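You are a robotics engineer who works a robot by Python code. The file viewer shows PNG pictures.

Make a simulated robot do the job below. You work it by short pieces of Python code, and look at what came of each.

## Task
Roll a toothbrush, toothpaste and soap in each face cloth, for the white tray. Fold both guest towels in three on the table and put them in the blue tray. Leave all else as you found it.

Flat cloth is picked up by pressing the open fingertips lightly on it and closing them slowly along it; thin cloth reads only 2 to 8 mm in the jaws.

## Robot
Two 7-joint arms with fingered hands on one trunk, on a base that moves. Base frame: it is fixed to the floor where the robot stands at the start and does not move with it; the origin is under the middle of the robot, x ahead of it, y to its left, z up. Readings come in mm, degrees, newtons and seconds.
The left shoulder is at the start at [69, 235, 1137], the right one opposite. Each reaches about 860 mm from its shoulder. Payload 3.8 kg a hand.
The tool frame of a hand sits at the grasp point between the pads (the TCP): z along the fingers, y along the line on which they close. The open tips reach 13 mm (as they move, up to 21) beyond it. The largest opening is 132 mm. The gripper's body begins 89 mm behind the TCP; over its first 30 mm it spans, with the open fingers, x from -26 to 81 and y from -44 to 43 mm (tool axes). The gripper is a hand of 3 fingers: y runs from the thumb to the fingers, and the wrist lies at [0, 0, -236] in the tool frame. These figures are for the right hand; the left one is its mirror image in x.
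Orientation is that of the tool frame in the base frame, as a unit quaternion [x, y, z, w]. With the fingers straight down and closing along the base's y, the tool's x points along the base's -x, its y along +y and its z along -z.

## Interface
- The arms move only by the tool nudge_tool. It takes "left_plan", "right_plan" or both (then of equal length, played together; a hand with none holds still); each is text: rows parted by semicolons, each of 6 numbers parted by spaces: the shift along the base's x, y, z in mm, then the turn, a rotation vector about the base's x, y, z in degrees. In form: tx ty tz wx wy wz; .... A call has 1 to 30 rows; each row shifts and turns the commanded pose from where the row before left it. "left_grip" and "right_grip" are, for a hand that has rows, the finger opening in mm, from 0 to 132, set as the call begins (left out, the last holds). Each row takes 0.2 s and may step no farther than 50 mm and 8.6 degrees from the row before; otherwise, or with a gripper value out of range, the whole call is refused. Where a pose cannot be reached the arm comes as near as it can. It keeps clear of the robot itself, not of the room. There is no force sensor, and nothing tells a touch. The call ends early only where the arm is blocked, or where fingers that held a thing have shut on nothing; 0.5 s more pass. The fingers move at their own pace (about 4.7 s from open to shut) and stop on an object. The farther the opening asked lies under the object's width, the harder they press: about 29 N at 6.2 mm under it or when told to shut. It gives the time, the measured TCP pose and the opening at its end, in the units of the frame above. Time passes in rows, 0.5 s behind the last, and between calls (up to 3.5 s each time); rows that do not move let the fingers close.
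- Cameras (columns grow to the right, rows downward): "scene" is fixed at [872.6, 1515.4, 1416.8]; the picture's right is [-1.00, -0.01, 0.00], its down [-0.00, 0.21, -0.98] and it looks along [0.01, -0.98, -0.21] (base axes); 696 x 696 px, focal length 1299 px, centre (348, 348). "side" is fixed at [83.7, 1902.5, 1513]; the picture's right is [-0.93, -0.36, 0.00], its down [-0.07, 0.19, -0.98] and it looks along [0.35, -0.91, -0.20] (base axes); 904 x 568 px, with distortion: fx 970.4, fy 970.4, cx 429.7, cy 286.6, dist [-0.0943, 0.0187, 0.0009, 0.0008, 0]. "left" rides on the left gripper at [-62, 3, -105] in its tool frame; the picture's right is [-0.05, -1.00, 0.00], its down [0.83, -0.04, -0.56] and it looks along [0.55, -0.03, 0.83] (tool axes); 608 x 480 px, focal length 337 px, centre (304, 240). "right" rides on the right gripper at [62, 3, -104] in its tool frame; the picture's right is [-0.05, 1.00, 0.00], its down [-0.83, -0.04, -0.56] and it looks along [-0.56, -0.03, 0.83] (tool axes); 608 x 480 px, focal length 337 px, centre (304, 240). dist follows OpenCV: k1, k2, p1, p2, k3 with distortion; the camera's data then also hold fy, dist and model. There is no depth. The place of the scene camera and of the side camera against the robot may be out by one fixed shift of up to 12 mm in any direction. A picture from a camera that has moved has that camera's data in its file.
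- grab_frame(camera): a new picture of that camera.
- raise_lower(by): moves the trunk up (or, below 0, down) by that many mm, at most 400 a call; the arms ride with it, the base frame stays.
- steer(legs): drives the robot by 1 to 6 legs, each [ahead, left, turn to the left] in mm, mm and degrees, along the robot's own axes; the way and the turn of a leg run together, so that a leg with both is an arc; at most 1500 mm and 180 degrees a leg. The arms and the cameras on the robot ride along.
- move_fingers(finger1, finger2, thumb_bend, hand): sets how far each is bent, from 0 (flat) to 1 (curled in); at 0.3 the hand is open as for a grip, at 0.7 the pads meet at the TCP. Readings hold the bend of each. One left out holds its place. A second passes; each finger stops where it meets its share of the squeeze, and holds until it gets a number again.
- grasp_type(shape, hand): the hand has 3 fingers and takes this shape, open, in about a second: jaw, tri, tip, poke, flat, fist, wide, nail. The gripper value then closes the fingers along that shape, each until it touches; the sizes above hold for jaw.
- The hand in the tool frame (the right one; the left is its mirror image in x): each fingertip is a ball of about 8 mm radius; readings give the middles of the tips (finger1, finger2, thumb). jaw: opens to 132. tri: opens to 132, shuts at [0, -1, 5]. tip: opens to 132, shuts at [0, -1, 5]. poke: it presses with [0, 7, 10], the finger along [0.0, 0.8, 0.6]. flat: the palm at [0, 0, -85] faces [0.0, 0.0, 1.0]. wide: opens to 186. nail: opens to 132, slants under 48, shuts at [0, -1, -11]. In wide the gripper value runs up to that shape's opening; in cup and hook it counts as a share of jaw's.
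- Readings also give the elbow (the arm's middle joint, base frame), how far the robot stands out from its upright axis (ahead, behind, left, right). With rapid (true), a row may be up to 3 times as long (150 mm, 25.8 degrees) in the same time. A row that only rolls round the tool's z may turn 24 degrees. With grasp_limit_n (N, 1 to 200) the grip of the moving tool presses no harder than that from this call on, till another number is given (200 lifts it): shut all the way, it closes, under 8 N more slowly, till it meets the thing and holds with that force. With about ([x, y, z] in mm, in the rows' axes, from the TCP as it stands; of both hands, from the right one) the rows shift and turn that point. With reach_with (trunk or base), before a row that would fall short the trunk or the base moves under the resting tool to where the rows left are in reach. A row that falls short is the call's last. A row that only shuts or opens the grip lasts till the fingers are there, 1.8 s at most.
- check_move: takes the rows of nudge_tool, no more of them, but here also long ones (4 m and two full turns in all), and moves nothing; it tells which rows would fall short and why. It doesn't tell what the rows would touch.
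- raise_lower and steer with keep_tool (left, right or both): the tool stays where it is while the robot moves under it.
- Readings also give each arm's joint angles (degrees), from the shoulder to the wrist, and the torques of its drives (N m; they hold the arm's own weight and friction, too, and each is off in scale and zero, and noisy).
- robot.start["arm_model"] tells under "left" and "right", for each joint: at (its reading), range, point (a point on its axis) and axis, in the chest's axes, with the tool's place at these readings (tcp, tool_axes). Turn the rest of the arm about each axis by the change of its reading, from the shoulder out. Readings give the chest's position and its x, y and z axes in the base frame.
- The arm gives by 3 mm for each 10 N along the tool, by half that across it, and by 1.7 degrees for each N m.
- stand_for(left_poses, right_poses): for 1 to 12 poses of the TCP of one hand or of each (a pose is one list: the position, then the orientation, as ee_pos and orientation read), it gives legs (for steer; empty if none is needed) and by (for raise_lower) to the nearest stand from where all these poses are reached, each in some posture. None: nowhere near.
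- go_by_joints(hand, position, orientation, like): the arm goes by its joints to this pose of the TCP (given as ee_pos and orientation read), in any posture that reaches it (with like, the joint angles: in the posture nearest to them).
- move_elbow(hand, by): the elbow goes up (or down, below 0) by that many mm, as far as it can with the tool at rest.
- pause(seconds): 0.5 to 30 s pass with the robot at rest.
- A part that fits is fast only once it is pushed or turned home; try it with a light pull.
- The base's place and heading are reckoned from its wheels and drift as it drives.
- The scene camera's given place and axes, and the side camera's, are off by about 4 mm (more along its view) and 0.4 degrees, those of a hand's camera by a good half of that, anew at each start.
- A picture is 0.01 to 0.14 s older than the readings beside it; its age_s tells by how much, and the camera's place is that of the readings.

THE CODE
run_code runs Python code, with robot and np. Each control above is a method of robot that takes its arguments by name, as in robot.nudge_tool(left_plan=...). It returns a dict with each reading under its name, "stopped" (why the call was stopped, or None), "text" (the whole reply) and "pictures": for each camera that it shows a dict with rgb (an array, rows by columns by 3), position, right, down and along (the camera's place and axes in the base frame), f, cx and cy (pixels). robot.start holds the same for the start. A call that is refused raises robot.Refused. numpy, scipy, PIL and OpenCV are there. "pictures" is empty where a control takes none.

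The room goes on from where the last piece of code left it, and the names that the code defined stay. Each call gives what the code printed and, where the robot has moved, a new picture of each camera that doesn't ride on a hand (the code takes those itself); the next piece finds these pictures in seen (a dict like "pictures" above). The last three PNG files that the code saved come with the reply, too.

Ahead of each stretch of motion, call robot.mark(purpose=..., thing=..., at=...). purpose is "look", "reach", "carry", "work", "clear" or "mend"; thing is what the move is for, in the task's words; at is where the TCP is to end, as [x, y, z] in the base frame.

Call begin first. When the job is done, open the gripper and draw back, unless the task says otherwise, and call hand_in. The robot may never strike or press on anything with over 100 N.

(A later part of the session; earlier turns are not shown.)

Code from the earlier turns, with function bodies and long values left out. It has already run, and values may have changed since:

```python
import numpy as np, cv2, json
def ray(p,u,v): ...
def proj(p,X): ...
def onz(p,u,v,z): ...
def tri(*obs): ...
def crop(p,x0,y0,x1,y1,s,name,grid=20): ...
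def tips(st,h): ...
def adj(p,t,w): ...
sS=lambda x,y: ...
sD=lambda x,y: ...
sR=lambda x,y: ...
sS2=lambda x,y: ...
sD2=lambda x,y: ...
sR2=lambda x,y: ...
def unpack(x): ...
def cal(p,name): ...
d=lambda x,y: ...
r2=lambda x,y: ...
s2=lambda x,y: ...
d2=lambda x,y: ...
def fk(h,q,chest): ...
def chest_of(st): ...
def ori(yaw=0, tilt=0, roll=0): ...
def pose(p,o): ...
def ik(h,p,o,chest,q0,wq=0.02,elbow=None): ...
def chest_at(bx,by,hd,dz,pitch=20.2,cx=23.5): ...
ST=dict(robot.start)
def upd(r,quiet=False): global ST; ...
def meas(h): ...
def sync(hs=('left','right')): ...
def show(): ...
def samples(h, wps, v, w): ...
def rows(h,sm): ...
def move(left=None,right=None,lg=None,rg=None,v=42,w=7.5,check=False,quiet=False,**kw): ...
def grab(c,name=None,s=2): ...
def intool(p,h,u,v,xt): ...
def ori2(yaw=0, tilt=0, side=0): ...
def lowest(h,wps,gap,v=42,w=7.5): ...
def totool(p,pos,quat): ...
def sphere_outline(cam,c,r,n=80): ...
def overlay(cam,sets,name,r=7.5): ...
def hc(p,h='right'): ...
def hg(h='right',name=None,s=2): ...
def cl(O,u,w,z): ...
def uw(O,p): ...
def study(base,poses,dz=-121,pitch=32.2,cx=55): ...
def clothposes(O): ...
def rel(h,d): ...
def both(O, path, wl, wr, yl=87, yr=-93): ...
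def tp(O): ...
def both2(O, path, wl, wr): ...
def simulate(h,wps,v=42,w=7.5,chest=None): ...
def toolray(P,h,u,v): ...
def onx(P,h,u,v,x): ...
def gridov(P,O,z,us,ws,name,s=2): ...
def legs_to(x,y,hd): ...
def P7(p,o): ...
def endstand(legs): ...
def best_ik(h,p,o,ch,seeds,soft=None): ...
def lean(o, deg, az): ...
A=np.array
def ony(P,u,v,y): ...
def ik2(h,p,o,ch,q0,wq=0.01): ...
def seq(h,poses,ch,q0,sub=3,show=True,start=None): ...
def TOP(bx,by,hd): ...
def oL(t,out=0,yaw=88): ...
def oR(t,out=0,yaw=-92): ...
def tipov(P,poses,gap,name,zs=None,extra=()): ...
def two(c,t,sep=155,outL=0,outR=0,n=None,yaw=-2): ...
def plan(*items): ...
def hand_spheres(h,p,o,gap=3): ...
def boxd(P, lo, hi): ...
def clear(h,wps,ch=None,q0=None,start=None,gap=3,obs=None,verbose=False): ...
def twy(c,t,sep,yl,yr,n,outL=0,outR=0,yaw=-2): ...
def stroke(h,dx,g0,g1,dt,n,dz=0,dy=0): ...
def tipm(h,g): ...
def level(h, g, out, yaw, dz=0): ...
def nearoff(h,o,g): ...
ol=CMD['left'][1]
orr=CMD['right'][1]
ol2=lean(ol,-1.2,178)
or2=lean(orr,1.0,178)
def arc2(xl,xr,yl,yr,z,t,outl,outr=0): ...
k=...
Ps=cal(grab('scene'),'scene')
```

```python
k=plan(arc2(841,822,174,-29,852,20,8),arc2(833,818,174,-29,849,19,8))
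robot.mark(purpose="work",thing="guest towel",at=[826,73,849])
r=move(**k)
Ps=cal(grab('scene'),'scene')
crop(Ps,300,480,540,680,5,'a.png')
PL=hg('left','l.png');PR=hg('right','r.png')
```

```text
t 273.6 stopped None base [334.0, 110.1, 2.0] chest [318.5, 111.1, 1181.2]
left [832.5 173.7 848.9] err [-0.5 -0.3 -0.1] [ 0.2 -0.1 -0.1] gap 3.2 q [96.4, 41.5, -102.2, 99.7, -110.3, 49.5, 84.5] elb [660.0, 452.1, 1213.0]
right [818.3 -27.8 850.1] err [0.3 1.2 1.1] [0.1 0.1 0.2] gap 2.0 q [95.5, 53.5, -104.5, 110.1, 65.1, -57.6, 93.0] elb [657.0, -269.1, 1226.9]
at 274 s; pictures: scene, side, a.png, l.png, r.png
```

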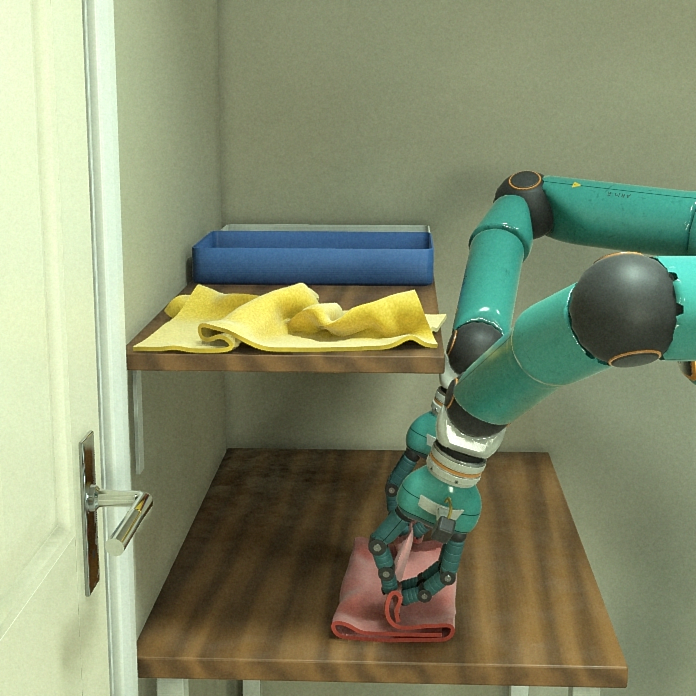

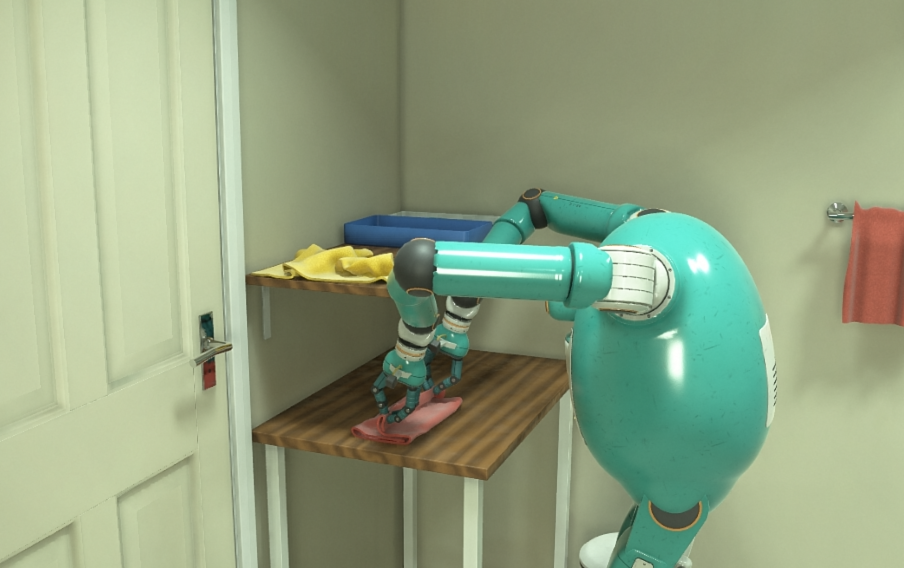

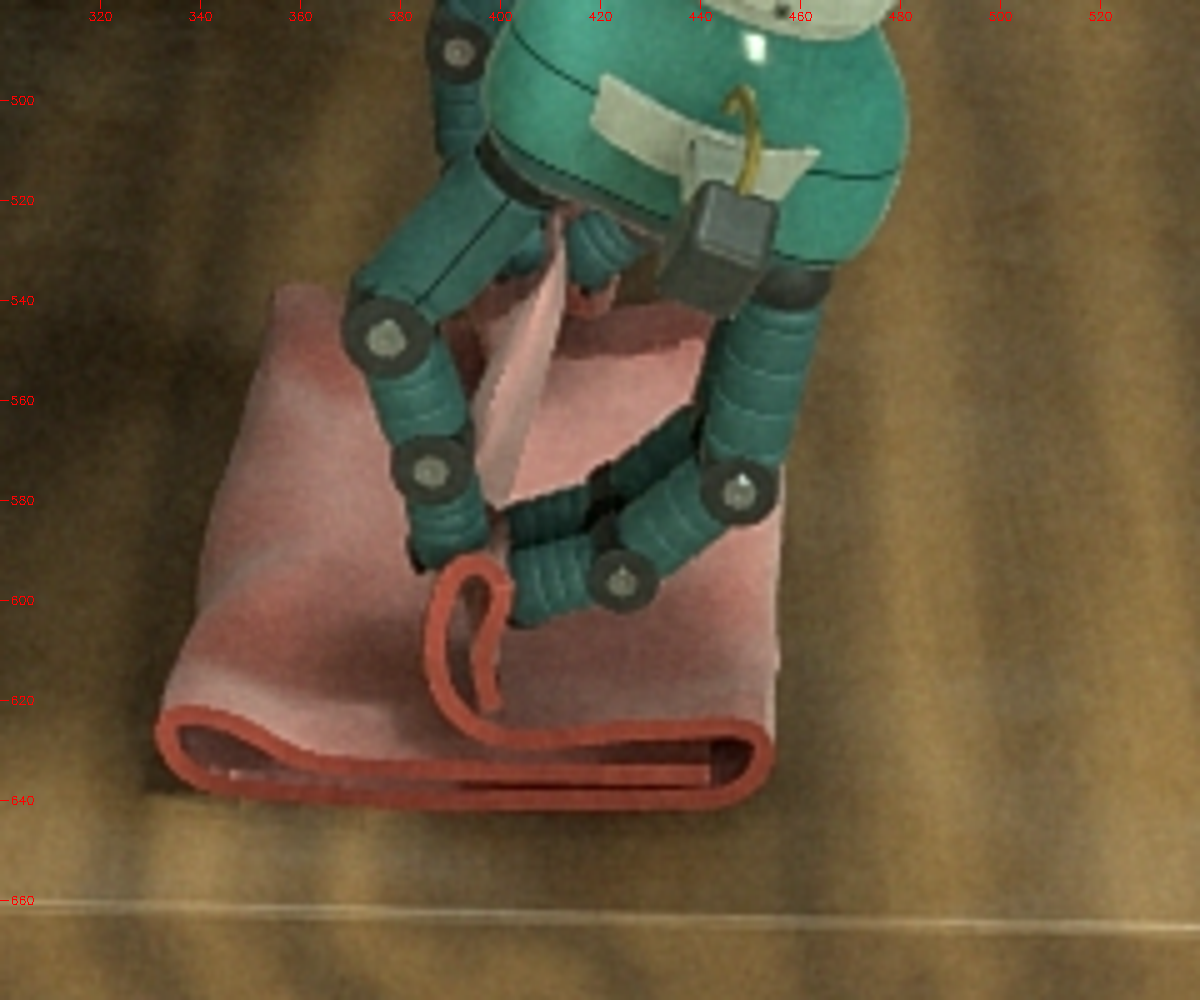

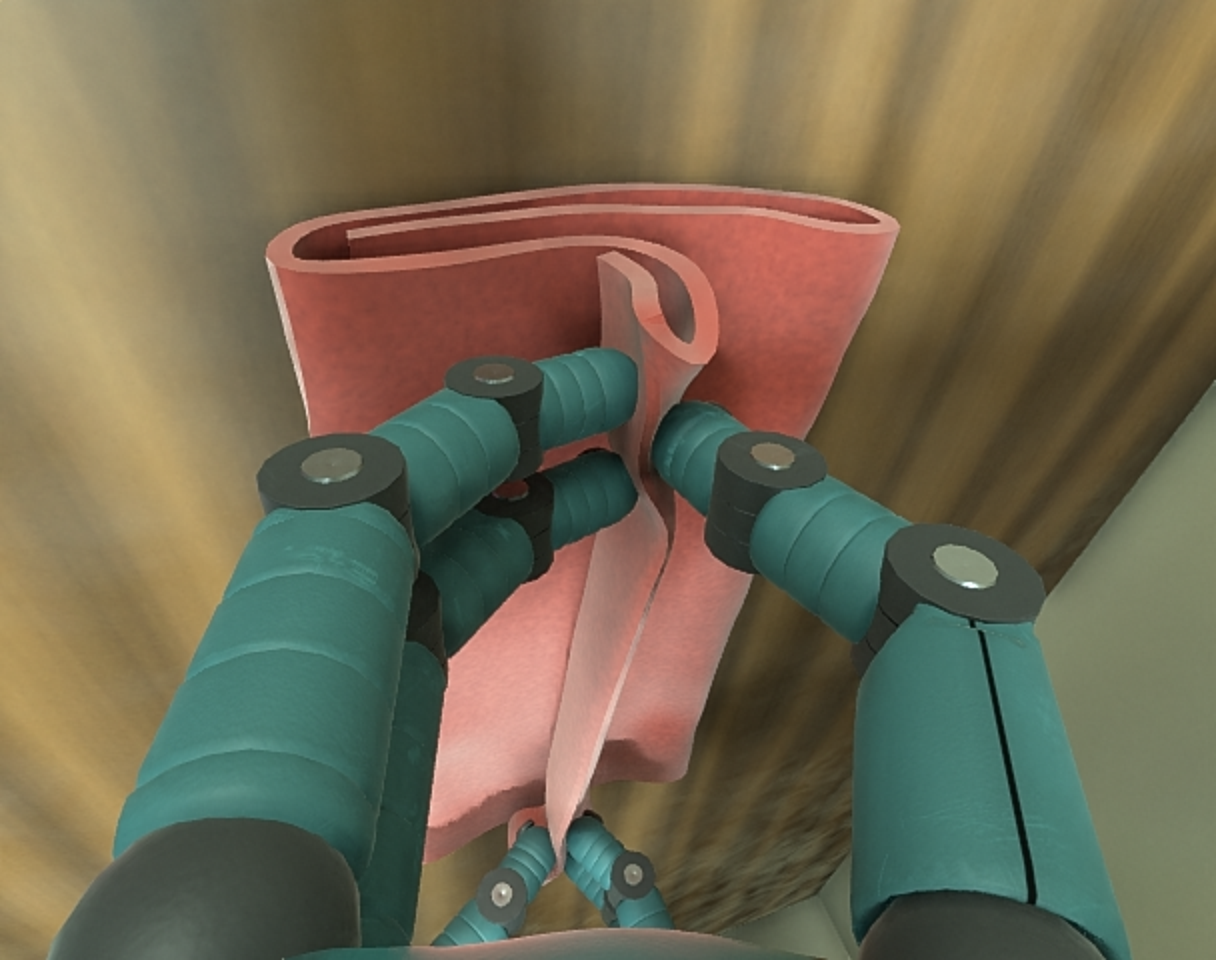

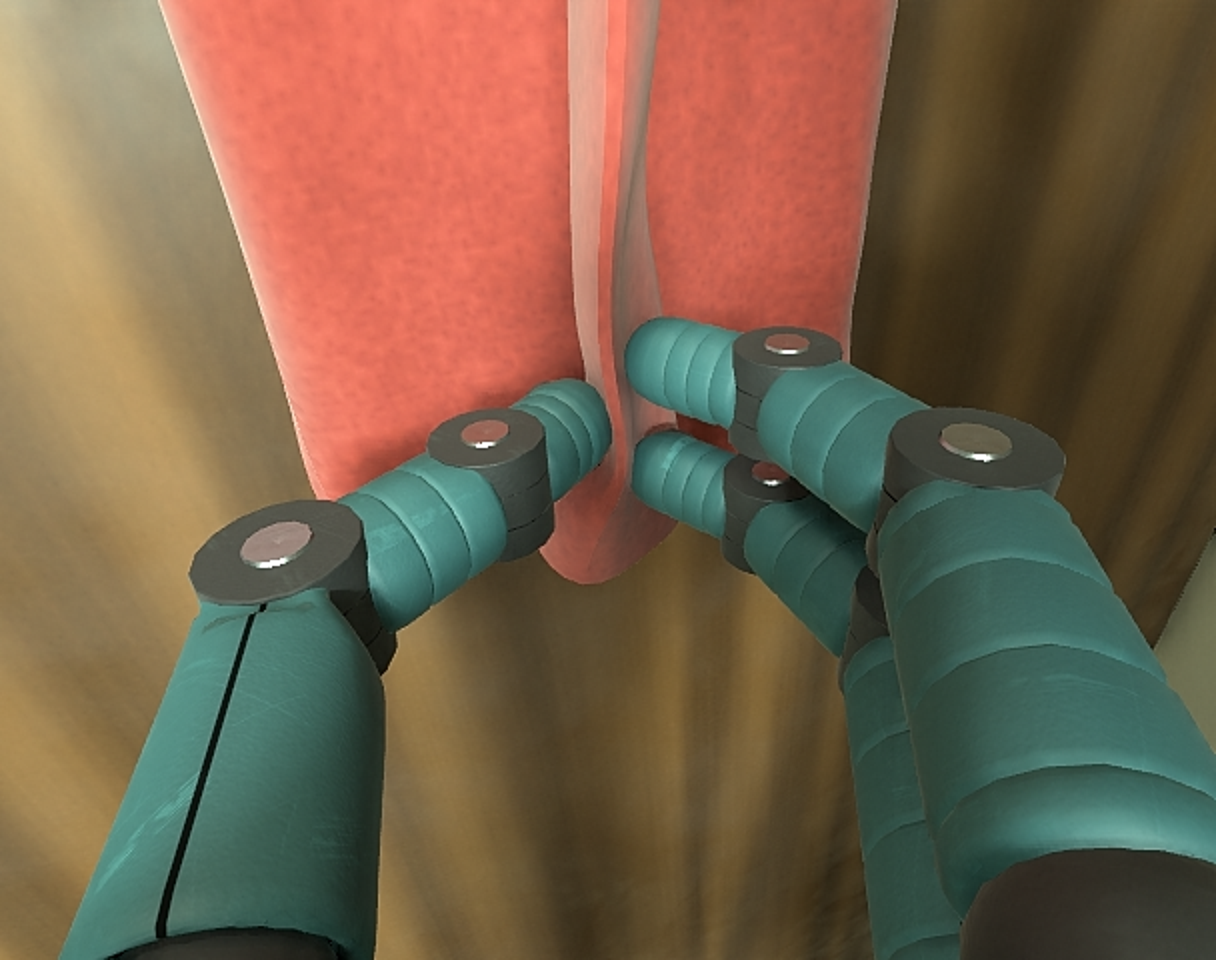

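```python
k=plan(arc2(838,822,174,-29,849,20,8),arc2(844,828,174,-29,849,21,9),arc2(851,834,174,-29,850,23,11),arc2(858,840,174,-29,851,25,13),arc2(865,846,174,-29,853,27,15),arc2(870,851,174,-29,856,29,16))
for h in ('left','right'): clear(h,k[h],gap=40)
robot.mark(purpose="clear",thing="guest towel",at=[860,73,856])
r=move(**k,lg=46,rg=46,grasp_limit_n=200)
Ps=cal(grab('scene'),'scene')
crop(Ps,300,480,540,680,5,'a.png')
PL=hg('left','l.png');PR=hg('right','r.png')
```

```text
l [838. 174. 849.] step 5/1.0 e 0.0 m 45 [  96.   42. -102.   99. -111.   49.   85.] el [ 660.  453. 1212.] {'shelf': 20, 'table': 24}
  l [844. 174. 849.] step 6/1.4 e 0.0 m 45 [  96.   42. -102.   99. -113.   48.   85.] el [ 659.  456. 1210.] {'shelf': 20, 'table': 23}
  l [851. 174. 850.] step 7/2.9 e 0.0 m 45 [  95.   43. -102.   99. -116.   45.   85.] el [ 656.  463. 1207.] {'shelf': 23, 'table': 23}
  l [858. 174. 851.] step 7/2.9 e 0.0 m 44 [  94.   44. -101.  100. -119.   43.   86.] el [ 654.  470. 1203.] {'shelf': 26, 'table': 23}
  l [865. 174. 853.] step 7/2.9 e 0.0 m 42 [  92.   45. -101.  100. -122.   41.   86.] el [ 651.  477. 1198.] {'shelf': 29, 'table': 24}
  l [870. 174. 856.] step 6/2.3 e 0.0 m 38 [  92.   46. -100.  100. -126.   40.   88.] el [ 649.  482. 1195.] {'shelf': 31, 'table': 26}
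  r [822. -29. 849.] step 4/1.0 e 0.0 m 34 [  95.   53. -105.  110.   64.  -58.   94.] el [ 657. -269. 1225.] {'shelf': 26, 'table': 26}
  r [828. -29. 849.] step 6/1.0 e 0.0 m 35 [  95.   53. -105.  109.   62.  -57.   94.] el [ 658. -268. 1224.] {'shelf': 25, 'table': 25}
  r [834. -29. 850.] step 6/2.0 e 0.0 m 34 [  95.   53. -105.  110.   60.  -58.   96.] el [ 658. -268. 1223.] {'shelf': 28, 'table': 25}
  r [840. -29. 851.] step 6/2.0 e 0.0 m 34 [  95.   53. -105.  110.   57.  -58.   98.] el [ 658. -267. 1221.] {'shelf': 30, 'table': 26}
  r [846. -29. 853.] step 6/2.0 e 0.0 m 34 [  94.   53. -105.  110.   54.  -58.   99.] el [ 658. -267. 1220.] {'shelf': 31, 'table': 27}
  r [851. -29. 856.] step 6/2.0 e 0.0 m 34 [  94.   53. -105.  110.   51.  -59.  101.] el [ 658. -268. 1219.] {'shelf': 33, 'table': 29}
t 275.2 stopped None base [334.0, 110.1, 2.0] chest [317.6, 111.2, 1181.7]
left [869.4 173.7 855.9] err [-0.6 -0.3 -0.1] [0.1 0.  0.1] gap 47.1 q [92.0, 45.4, -101.0, 99.9, -125.3, 39.3, 88.4] elb [648.9, 479.0, 1198.0]
right [850.8 -27.7 857. ] err [-0.2  1.3  1. ] [ 0.1 -0.1  0. ] gap 45.9 q [93.8, 52.7, -104.3, 110.2, 51.4, -58.8, 100.6] elb [658.1, -266.9, 1219.0]
at 275 s; pictures: scene, side, a.png, l.png, r.png
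```

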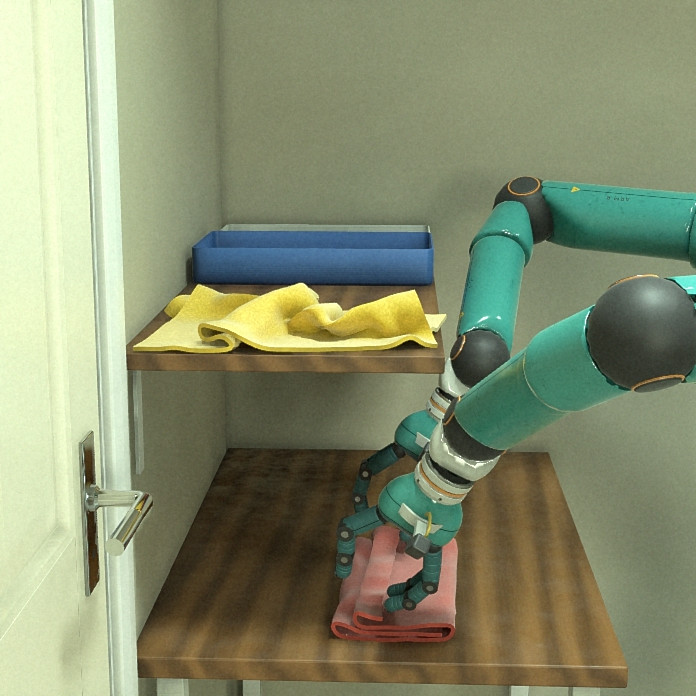

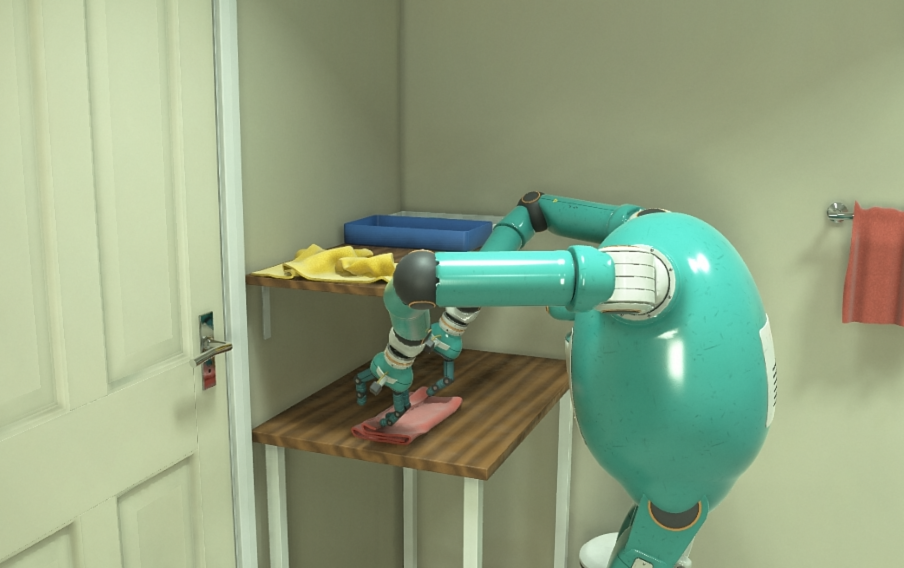

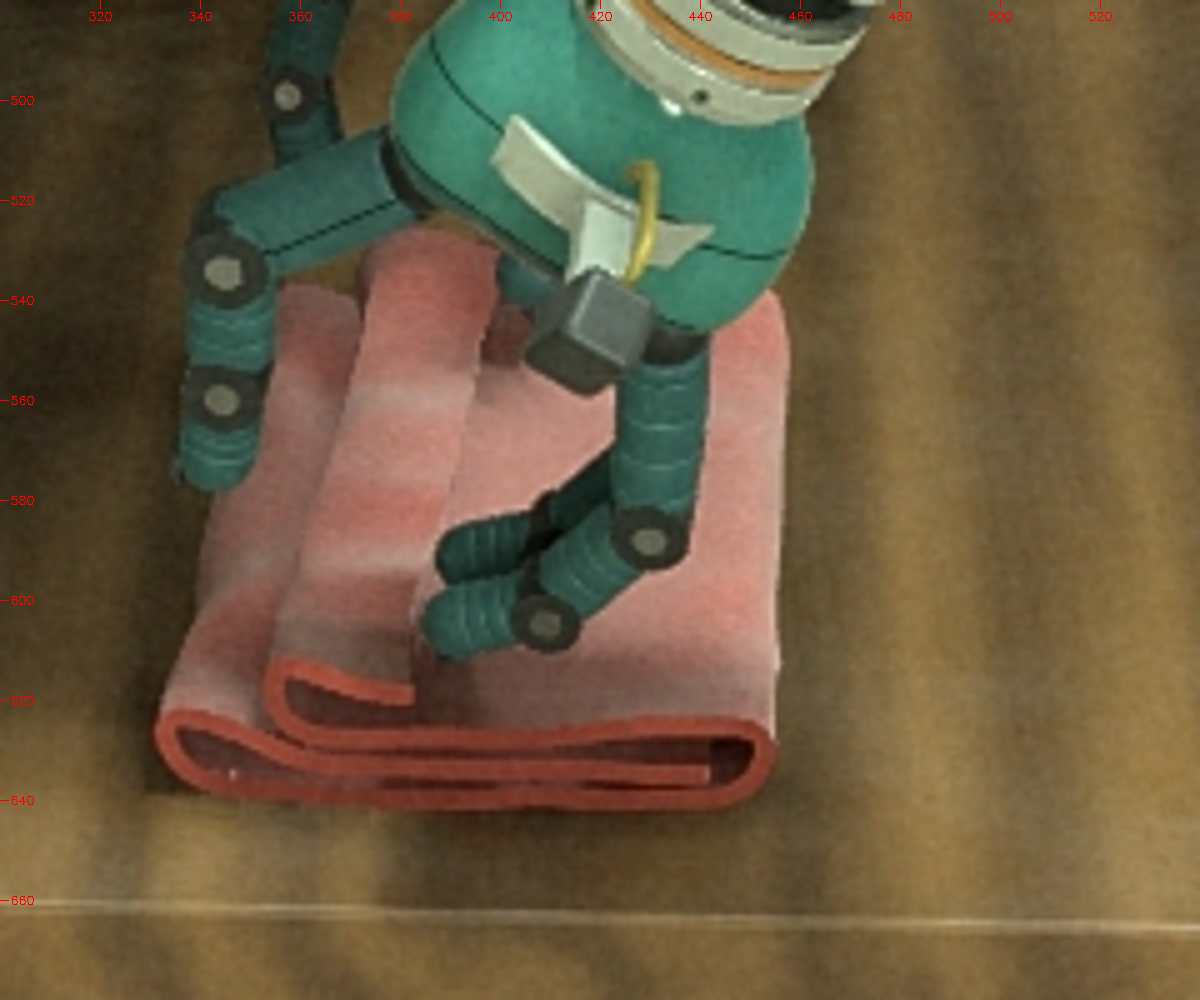

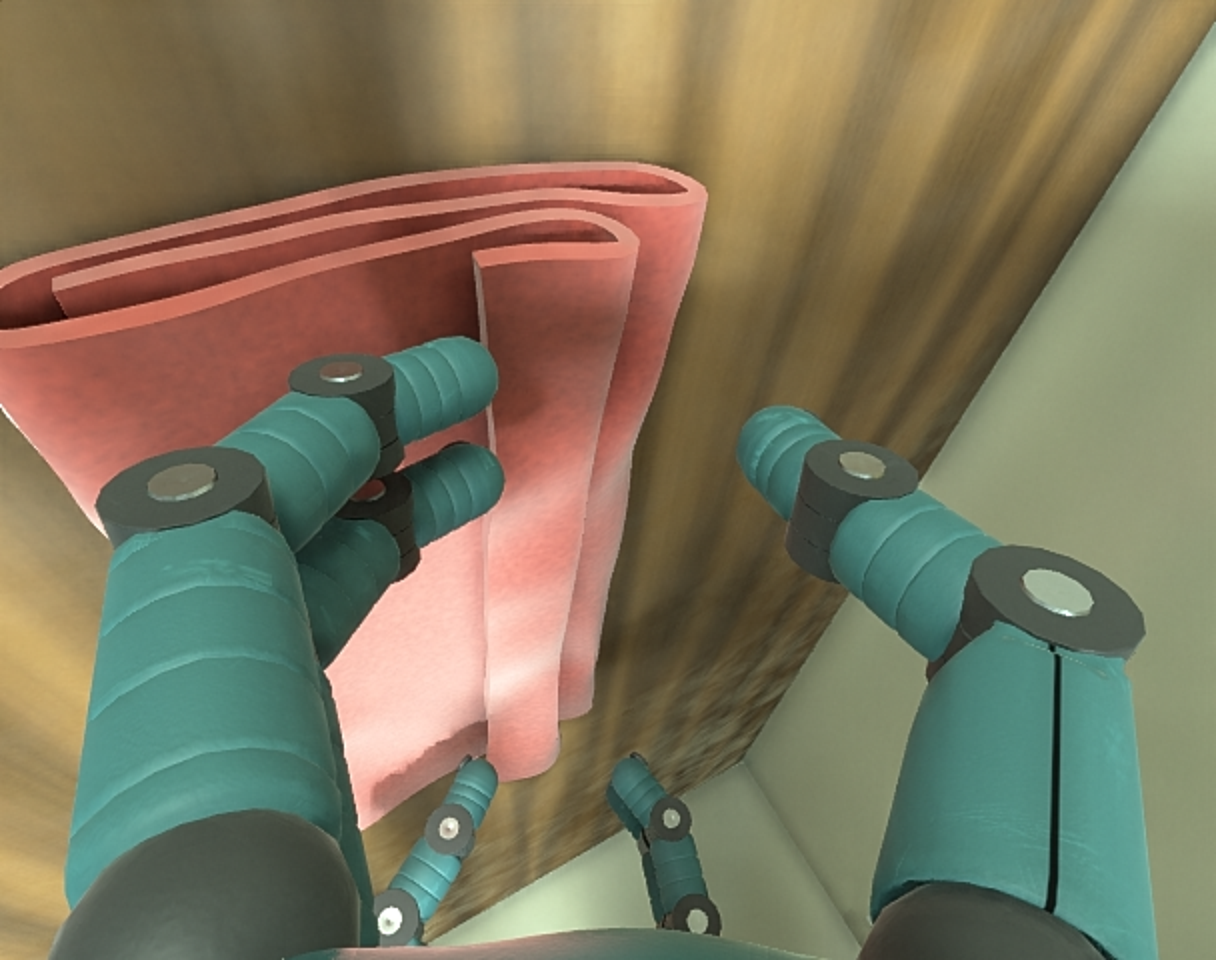

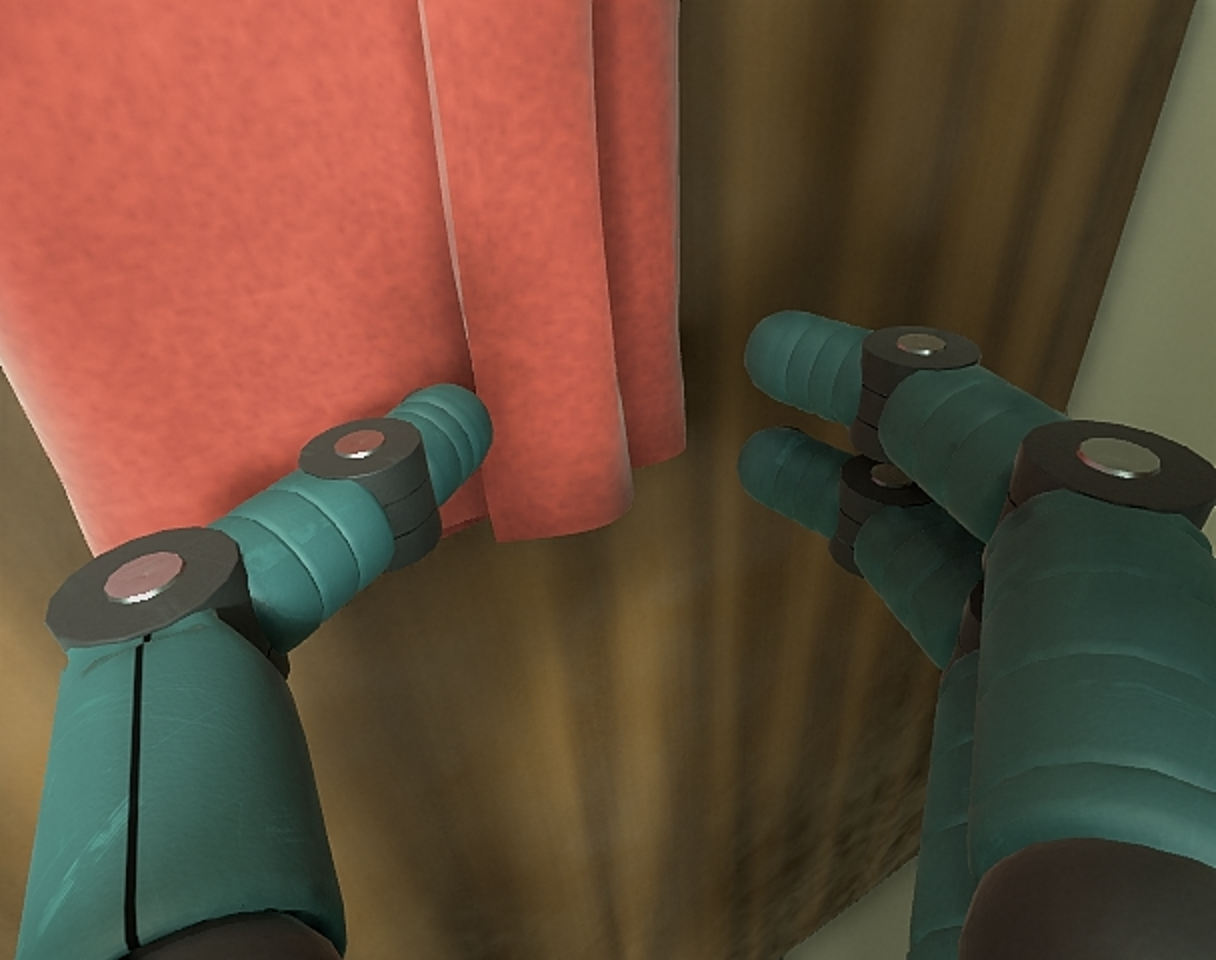

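```python
for h in ('left','right'): print(h,np.round(tips(ST,h),1))
print('edge',np.round(ony(Ps,383,619,197)),np.round(ony(Ps,353,618,197)),np.round(ony(Ps,400,626,200)),tri((Ps,383,619),(PL,238,128)))
print([np.round(onz(PR,*uv,824)) for uv in [(209,3),(238,190),(248,270),(315,250),(300,120)]])
def tipwp(h,xyz,t,out,yaw,g):
    o=(oL if h=='left' else oR)(t,out,yaw); return (A(xyz,float)-nearoff(h,o,g),o,1)
WL=[tipwp('left',(x,168,z),t,out,89,46) for x,z,t,out in ((844,823,26,12),(858,822,26,12),(873,823,27,14),(888,828,29,17),(902,833,31,20))]
WR=[tipwp('right',(x,-22,z),t,out,-94,46) for x,z,t,out in ((823,823,27,2),(838,822,27,4),(853,823,28,7),(868,828,30,10),(882,833,33,12))]
clear('left',WL,gap=46);clear('right',WR,gap=46)
```

```text
left [[846.1 184.3 833.7]
 [842.6 160.3 839.8]
 [899.  172.5 867.9]]
right [[881.1 -17.6 867.8]
 [879.5 -41.7 867.7]
 [825.1 -25.1 838.3]]
edge [858. 197. 822.] [891. 197. 823.] [840. 200. 816.] (array([857.5, 200.6, 823.7]), [array([0.5, 0.3]), array([2. , 0.3])])
[array([841.,  38., 824.]), array([836., -25., 824.]), array([831., -65., 824.]), array([867., -70., 824.]), array([868.,  -4., 824.])]
  l [870. 169. 843.] step 14/5.1 e 0.0 m 44 [  93.   41. -102.   96. -120.   43.   86.] el [ 657.  457. 1197.] {'shelf': 26, 'table': 14}
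  l [884. 169. 842.] step 14/0.0 e 0.0 m 45 [  93.   40. -102.   92. -117.   41.   83.] el [ 659.  452. 1196.] {'shelf': 17, 'table': 13}
  l [898. 169. 844.] step 15/2.3 e 0.0 m 45 [  93.   40. -102.   90. -116.   38.   80.] el [ 659.  453. 1192.] {'shelf': 14, 'table': 14}
  l [913. 169. 850.] step 16/3.7 e 0.0 m 46 [  92.   41. -101.   88. -116.   34.   77.] el [ 656.  460. 1190.] {'shelf': 17, 'table': 19}
  l [926. 170. 857.] step 15/3.7 e 0.0 m 46 [  91.   42. -101.   86. -115.   30.   74.] el [ 654.  465. 1188.] {'shelf': 23, 'table': 24}
  r [849. -24. 841.] step 16/2.9 e 0.0 m 36 [  92.   52. -104.  108.   53.  -55.   99.] el [ 658. -268. 1210.] {'shelf': 33, 'table': 14}
  r [864. -24. 840.] step 15/2.0 e 0.0 m 39 [  92.   53. -104.  105.   54.  -52.   95.] el [ 657. -270. 1208.] {'shelf': 22, 'table': 13}
  r [879. -25. 841.] step 15/3.1 e 0.0 m 41 [  91.   54. -104.  103.   54.  -47.   93.] el [ 654. -276. 1206.] {'shelf': 16, 'table': 14}
  r [893. -25. 847.] step 16/3.5 e 0.0 m 42 [  90.   55. -103.  102.   53.  -43.   91.] el [ 650. -283. 1205.] {'shelf': 11, 'table': 19}
  r [906. -25. 853.] step 14/3.5 e 0.0 m 43 [  89.   56. -102.  101.   49.  -40.   92.] el [ 647. -289. 1202.] {'shelf': 10, 'table': 24}
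at 275 s; pictures: none, as the robot has not moved
```

```python
WR=[tipwp('right',(x,-22,z),t,out,-94,46) for x,z,t,out in ((822,822.5,27,2),(838,822,28,4),(853,823,29,8),(868,828,32,12),(882,833,34,15))]
clear('right',WR,gap=46)
robot.mark(purpose="work",thing="guest towel",at=[916,73,855])
r=move(left=WL,right=WR)
Ps=cal(grab('scene'),'scene')
crop(Ps,270,480,510,680,5,'a.png')
PL=hg('left','l.png');PR=hg('right','r.png')
```

```text
r [848. -24. 841.] step 16/2.9 e 0.0 m 36 [  92.   52. -104.  108.   52.  -56.   99.] el [ 658. -268. 1209.] {'shelf': 33, 'table': 13}
  r [864. -24. 840.] step 16/2.2 e 0.0 m 38 [  91.   53. -104.  106.   52.  -52.   97.] el [ 656. -271. 1207.] {'shelf': 26, 'table': 13}
  r [879. -25. 842.] step 15/4.1 e 0.0 m 40 [  90.   54. -104.  104.   52.  -46.   94.] el [ 651. -281. 1205.] {'shelf': 19, 'table': 14}
  r [893. -25. 848.] step 15/4.9 e 0.0 m 41 [  89.   56. -103.  103.   48.  -41.   93.] el [ 645. -292. 1202.] {'shelf': 18, 'table': 19}
  r [906. -25. 854.] step 15/3.5 e 0.0 m 43 [  88.   57. -102.  101.   47.  -36.   92.] el [ 642. -297. 1200.] {'shelf': 14, 'table': 24}
t 276.5 stopped None base [334.0, 110.1, 2.0] chest [318.1, 111.2, 1181.5]
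left [926.2 169.4 856.8] err [ 0.3 -0.2  0.1] [0. 0. 0.] gap 47.3 q [91.3, 42.4, -100.9, 86.4, -115.0, 29.4, 74.1] elb [655.0, 464.8, 1188.9]
right [906.3 -24.8 854.9] err [0.3 0.2 1.3] [-0.2  0.2  0.1] gap 46.1 q [88.6, 57.4, -102.1, 101.4, 47.9, -36.7, 91.4] elb [643.1, -297.1, 1202.1]
at 277 s; pictures: scene, side, a.png, l.png, r.png
```

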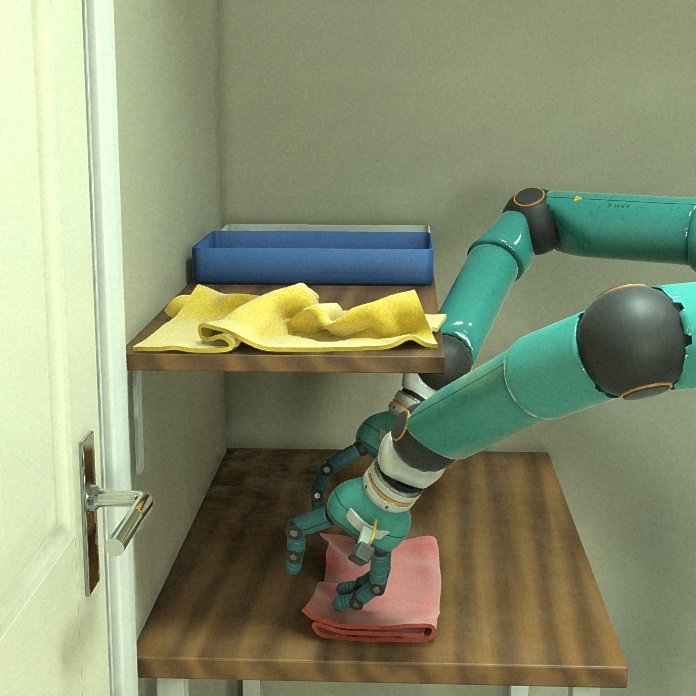

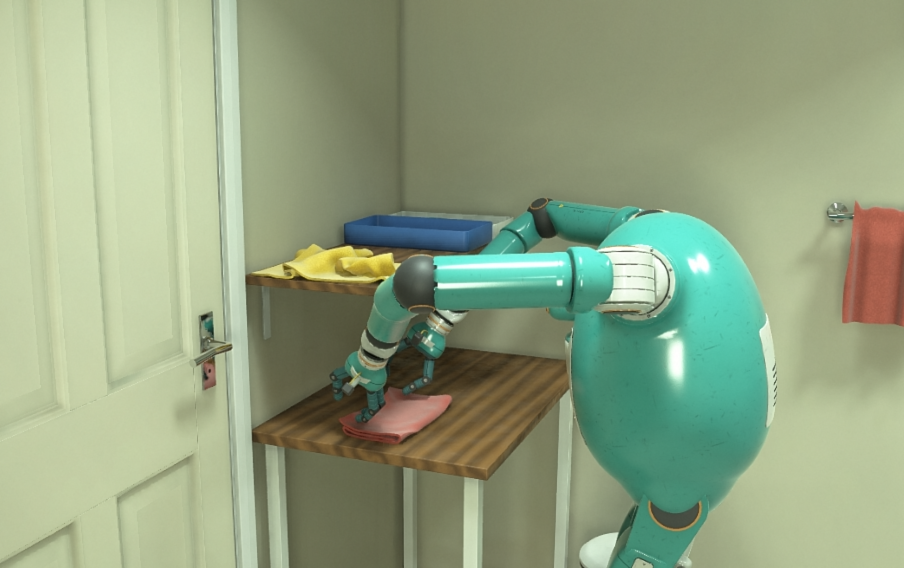

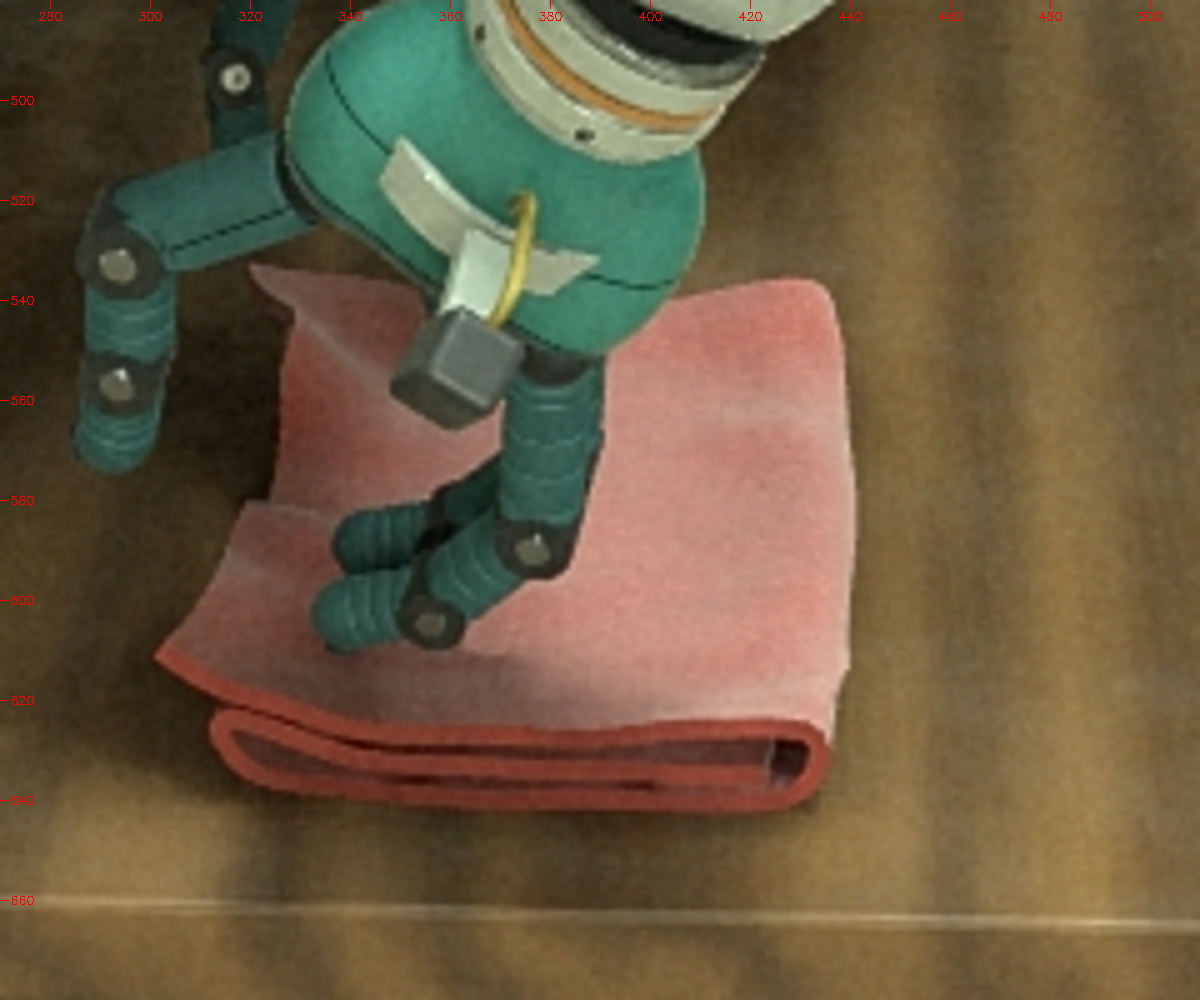

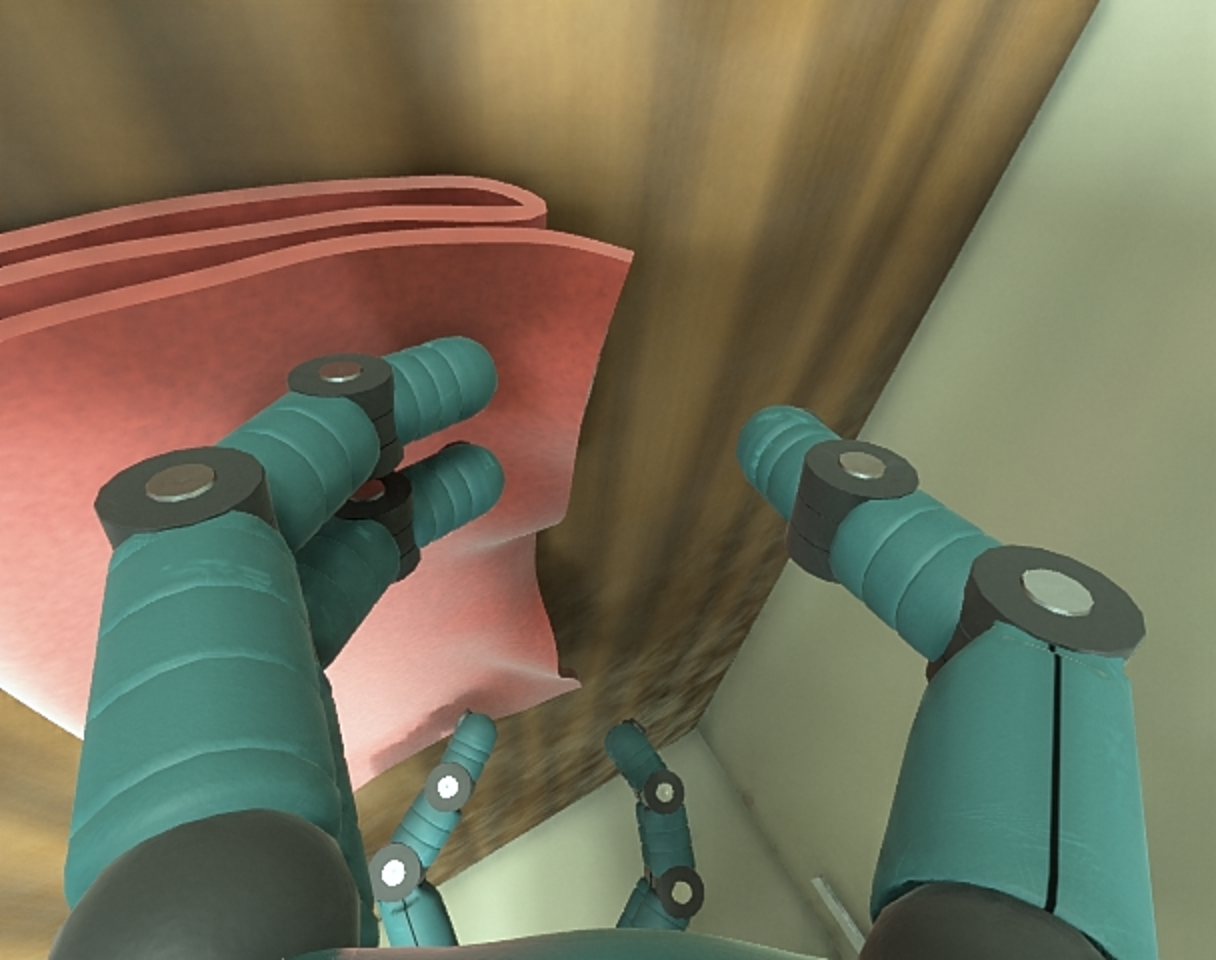

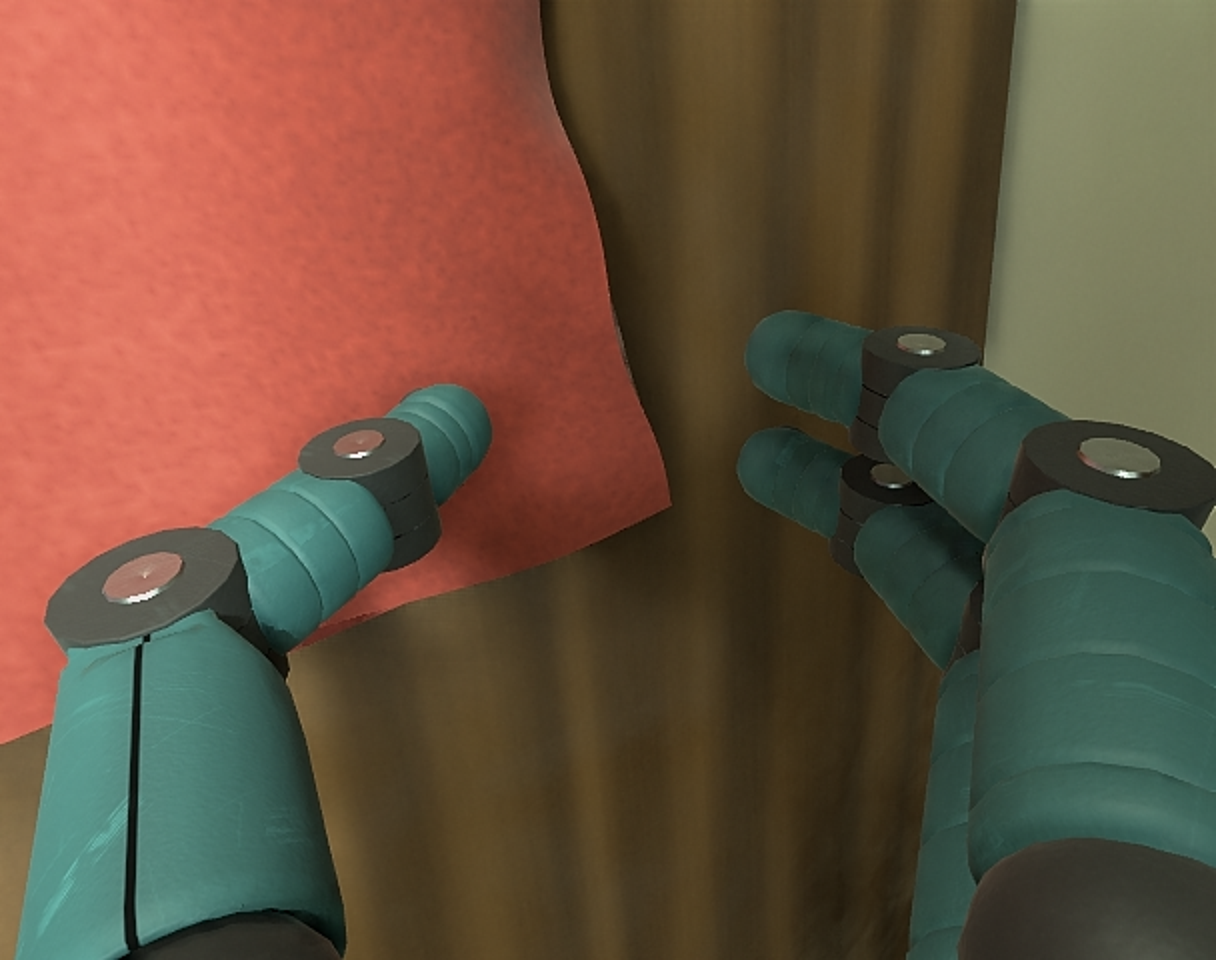

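```python
print('near apex',np.round(ony(Ps,436,632,200)),[np.round(onz(Ps,*uv,813)) for uv in [(439.5,612),(441,585),(439,560),(436.5,545)]])
WL=[tipwp('left',(x,y,z),t,out,88,42) for x,y,z,t,out in ((893,166,843,31,18),(858,160,847,25,12),(820,153,847,18,6),(790,147,842,13,0))]
WR=[tipwp('right',(x,y,z),t,out,-93,42) for x,y,z,t,out in ((873,-20,843,34,13),(842,-16,847,27,9),(808,-12,847,20,4),(780,-8,842,14,0))]
clear('left',WL,gap=42);clear('right',WR,gap=42)
```

```text
near apex [800. 200. 809.] [array([794., 156., 813.]), array([788.,  77., 813.]), array([786.,  -3., 813.]), array([786., -55., 813.])]
  l [915. 167. 865.] step 14/2.2 e 0.0 m 45 [  93.   43. -101.   90. -119.   34.   78.] el [ 655.  465. 1196.] {'shelf': 15, 'table': 34}
  l [882. 160. 866.] step 34/8.6 e 0.0 m 46 [  96.   41. -101.   93. -112.   43.   80.] el [ 661.  448. 1213.] {'shelf': 1, 'table': 38}
  l [846. 153. 862.] step 37/9.4 e 0.0 m 45 [  99.   37. -102.   94. -104.   52.   80.] el [ 667.  424. 1221.] {'shelf': -3, 'table': 38}
  l [817. 146. 854.] step 31/7.9 e 0.0 m 45 [ 100.   32. -102.   93.  -99.   59.   81.] el [ 672.  397. 1222.] {'shelf': 4, 'table': 34}
  r [895. -22. 863.] step 14/2.2 e 0.0 m 39 [  90.   58. -102.  105.   46.  -41.   94.] el [ 642. -297. 1207.] {'shelf': 16, 'table': 34}
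  r [866. -18. 864.] step 29/7.9 e 0.0 m 37 [  93.   56. -103.  107.   57.  -47.   91.] el [ 648. -285. 1222.] {'shelf': 11, 'table': 38}
  r [834. -14. 861.] step 33/8.5 e 0.0 m 36 [  96.   54. -103.  108.   67.  -54.   89.] el [ 656. -269. 1230.] {'shelf': 9, 'table': 38}
  r [808.  -9. 853.] step 28/7.1 e 0.0 m 37 [  97.   51. -104.  107.   74.  -59.   88.] el [ 664. -253. 1230.] {'shelf': 12, 'table': 32}
at 277 s; pictures: none, as the robot has not moved
```

```python
WL=[tipwp('left',(x,y,z),t,out,88,42) for x,y,z,t,out in ((890,166,842,32,19),(856,161,844,29,14),(820,154,844,24,9),(787,147,838,19,5))]
WR=[tipwp('right',(x,y,z),t,out,-93,42) for x,y,z,t,out in ((870,-20,842,34,13),(840,-16,844,29,9),(808,-12,844,23,5),(777,-8,838,18,2))]
ql=clear('left',WL+[tipwp('left',(784,147,809.3),12,4,88,42)],gap=42);qr=clear('right',WR+[tipwp('right',(776,-8,809.3),13,2,-93,42)],gap=42)
```

```text
l [912. 167. 865.] step 17/1.9 e 0.0 m 42 [  91.   44. -100.   92. -122.   33.   80.] el [ 652.  472. 1191.] {'shelf': 21, 'table': 33}
  l [879. 162. 865.] step 33/5.9 e 0.0 m 41 [  94.   43. -100.   98. -123.   42.   86.] el [ 656.  464. 1202.] {'shelf': 18, 'table': 35}
  l [844. 154. 862.] step 35/7.2 e 0.0 m 44 [  96.   40. -101.  100. -117.   50.   89.] el [ 662.  445. 1212.] {'shelf': 22, 'table': 35}
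  l [813. 147. 853.] step 34/6.5 e 0.0 m 43 [  98.   37. -101.  101. -112.   56.   90.] el [ 667.  426. 1213.] {'shelf': 32, 'table': 29}
  l [811. 146. 821.] step 32/7.1 e 0.0 m 47 [  94.   33. -100.   93. -103.   56.   80.] el [ 670.  414. 1189.] {'shelf': 25, 'table': 0}
  r [892. -22. 862.] step 16/2.2 e 0.0 m 38 [  89.   58. -102.  106.   45.  -41.   94.] el [ 642. -298. 1206.] {'shelf': 19, 'table': 33}
  r [864. -18. 862.] step 29/6.3 e 0.0 m 35 [  92.   57. -103.  109.   52.  -48.   94.] el [ 647. -288. 1217.] {'shelf': 22, 'table': 35}
  r [833. -14. 859.] step 31/7.1 e 0.0 m 33 [  95.   55. -103.  111.   60.  -53.   94.] el [ 653. -275. 1225.] {'shelf': 22, 'table': 35}
  r [804. -10. 851.] step 31/5.7 e 0.0 m 32 [  95.   53. -104.  112.   65.  -57.   94.] el [ 659. -264. 1226.] {'shelf': 32, 'table': 28}
  r [804. -10. 820.] step 31/5.0 e 0.0 m 38 [  93.   50. -104.  106.   71.  -55.   88.] el [ 664. -256. 1207.] {'shelf': 26, 'table': 0}
at 277 s; pictures: none, as the robot has not moved
```

```python
robot.mark(purpose="reach",thing="guest towel",at=[808,68,852])
r=move(left=WL,right=WR,lg=42,rg=42)
Ps=cal(grab('scene'),'scene')
crop(Ps,270,480,510,680,5,'a.png')
PL=hg('left');PR=hg('right')
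GL=tipwp('left',(784,147,809.3),12,4,88,42);GR=tipwp('right',(776,-8,809.3),13,2,-93,42)
tipov(PL,{'left':GL[:2]},42,'l.png');tipov(PR,{'right':GR[:2]},42,'r.png')
```

```text
t 278.4 stopped None base [334.0, 110.1, 2.0] chest [318.2, 111.5, 1181.5]
left [812.5 146.4 853.3] err [-0.2 -0.2  0.1] [ 0.2 -0.1 -0.2] gap 41.7 q [97.6, 36.7, -100.8, 101.1, -111.7, 55.8, 89.7] elb [667.1, 425.0, 1213.2]
right [803.7  -8.1 851.5] err [-0.   1.5  0.3] [-0.1  0.1 -0. ] gap 41.5 q [96.6, 52.1, -104.8, 111.7, 65.9, -56.8, 94.6] elb [660.8, -259.8, 1230.1]
at 278 s; pictures: scene, side, a.png, l.png, r.png
```

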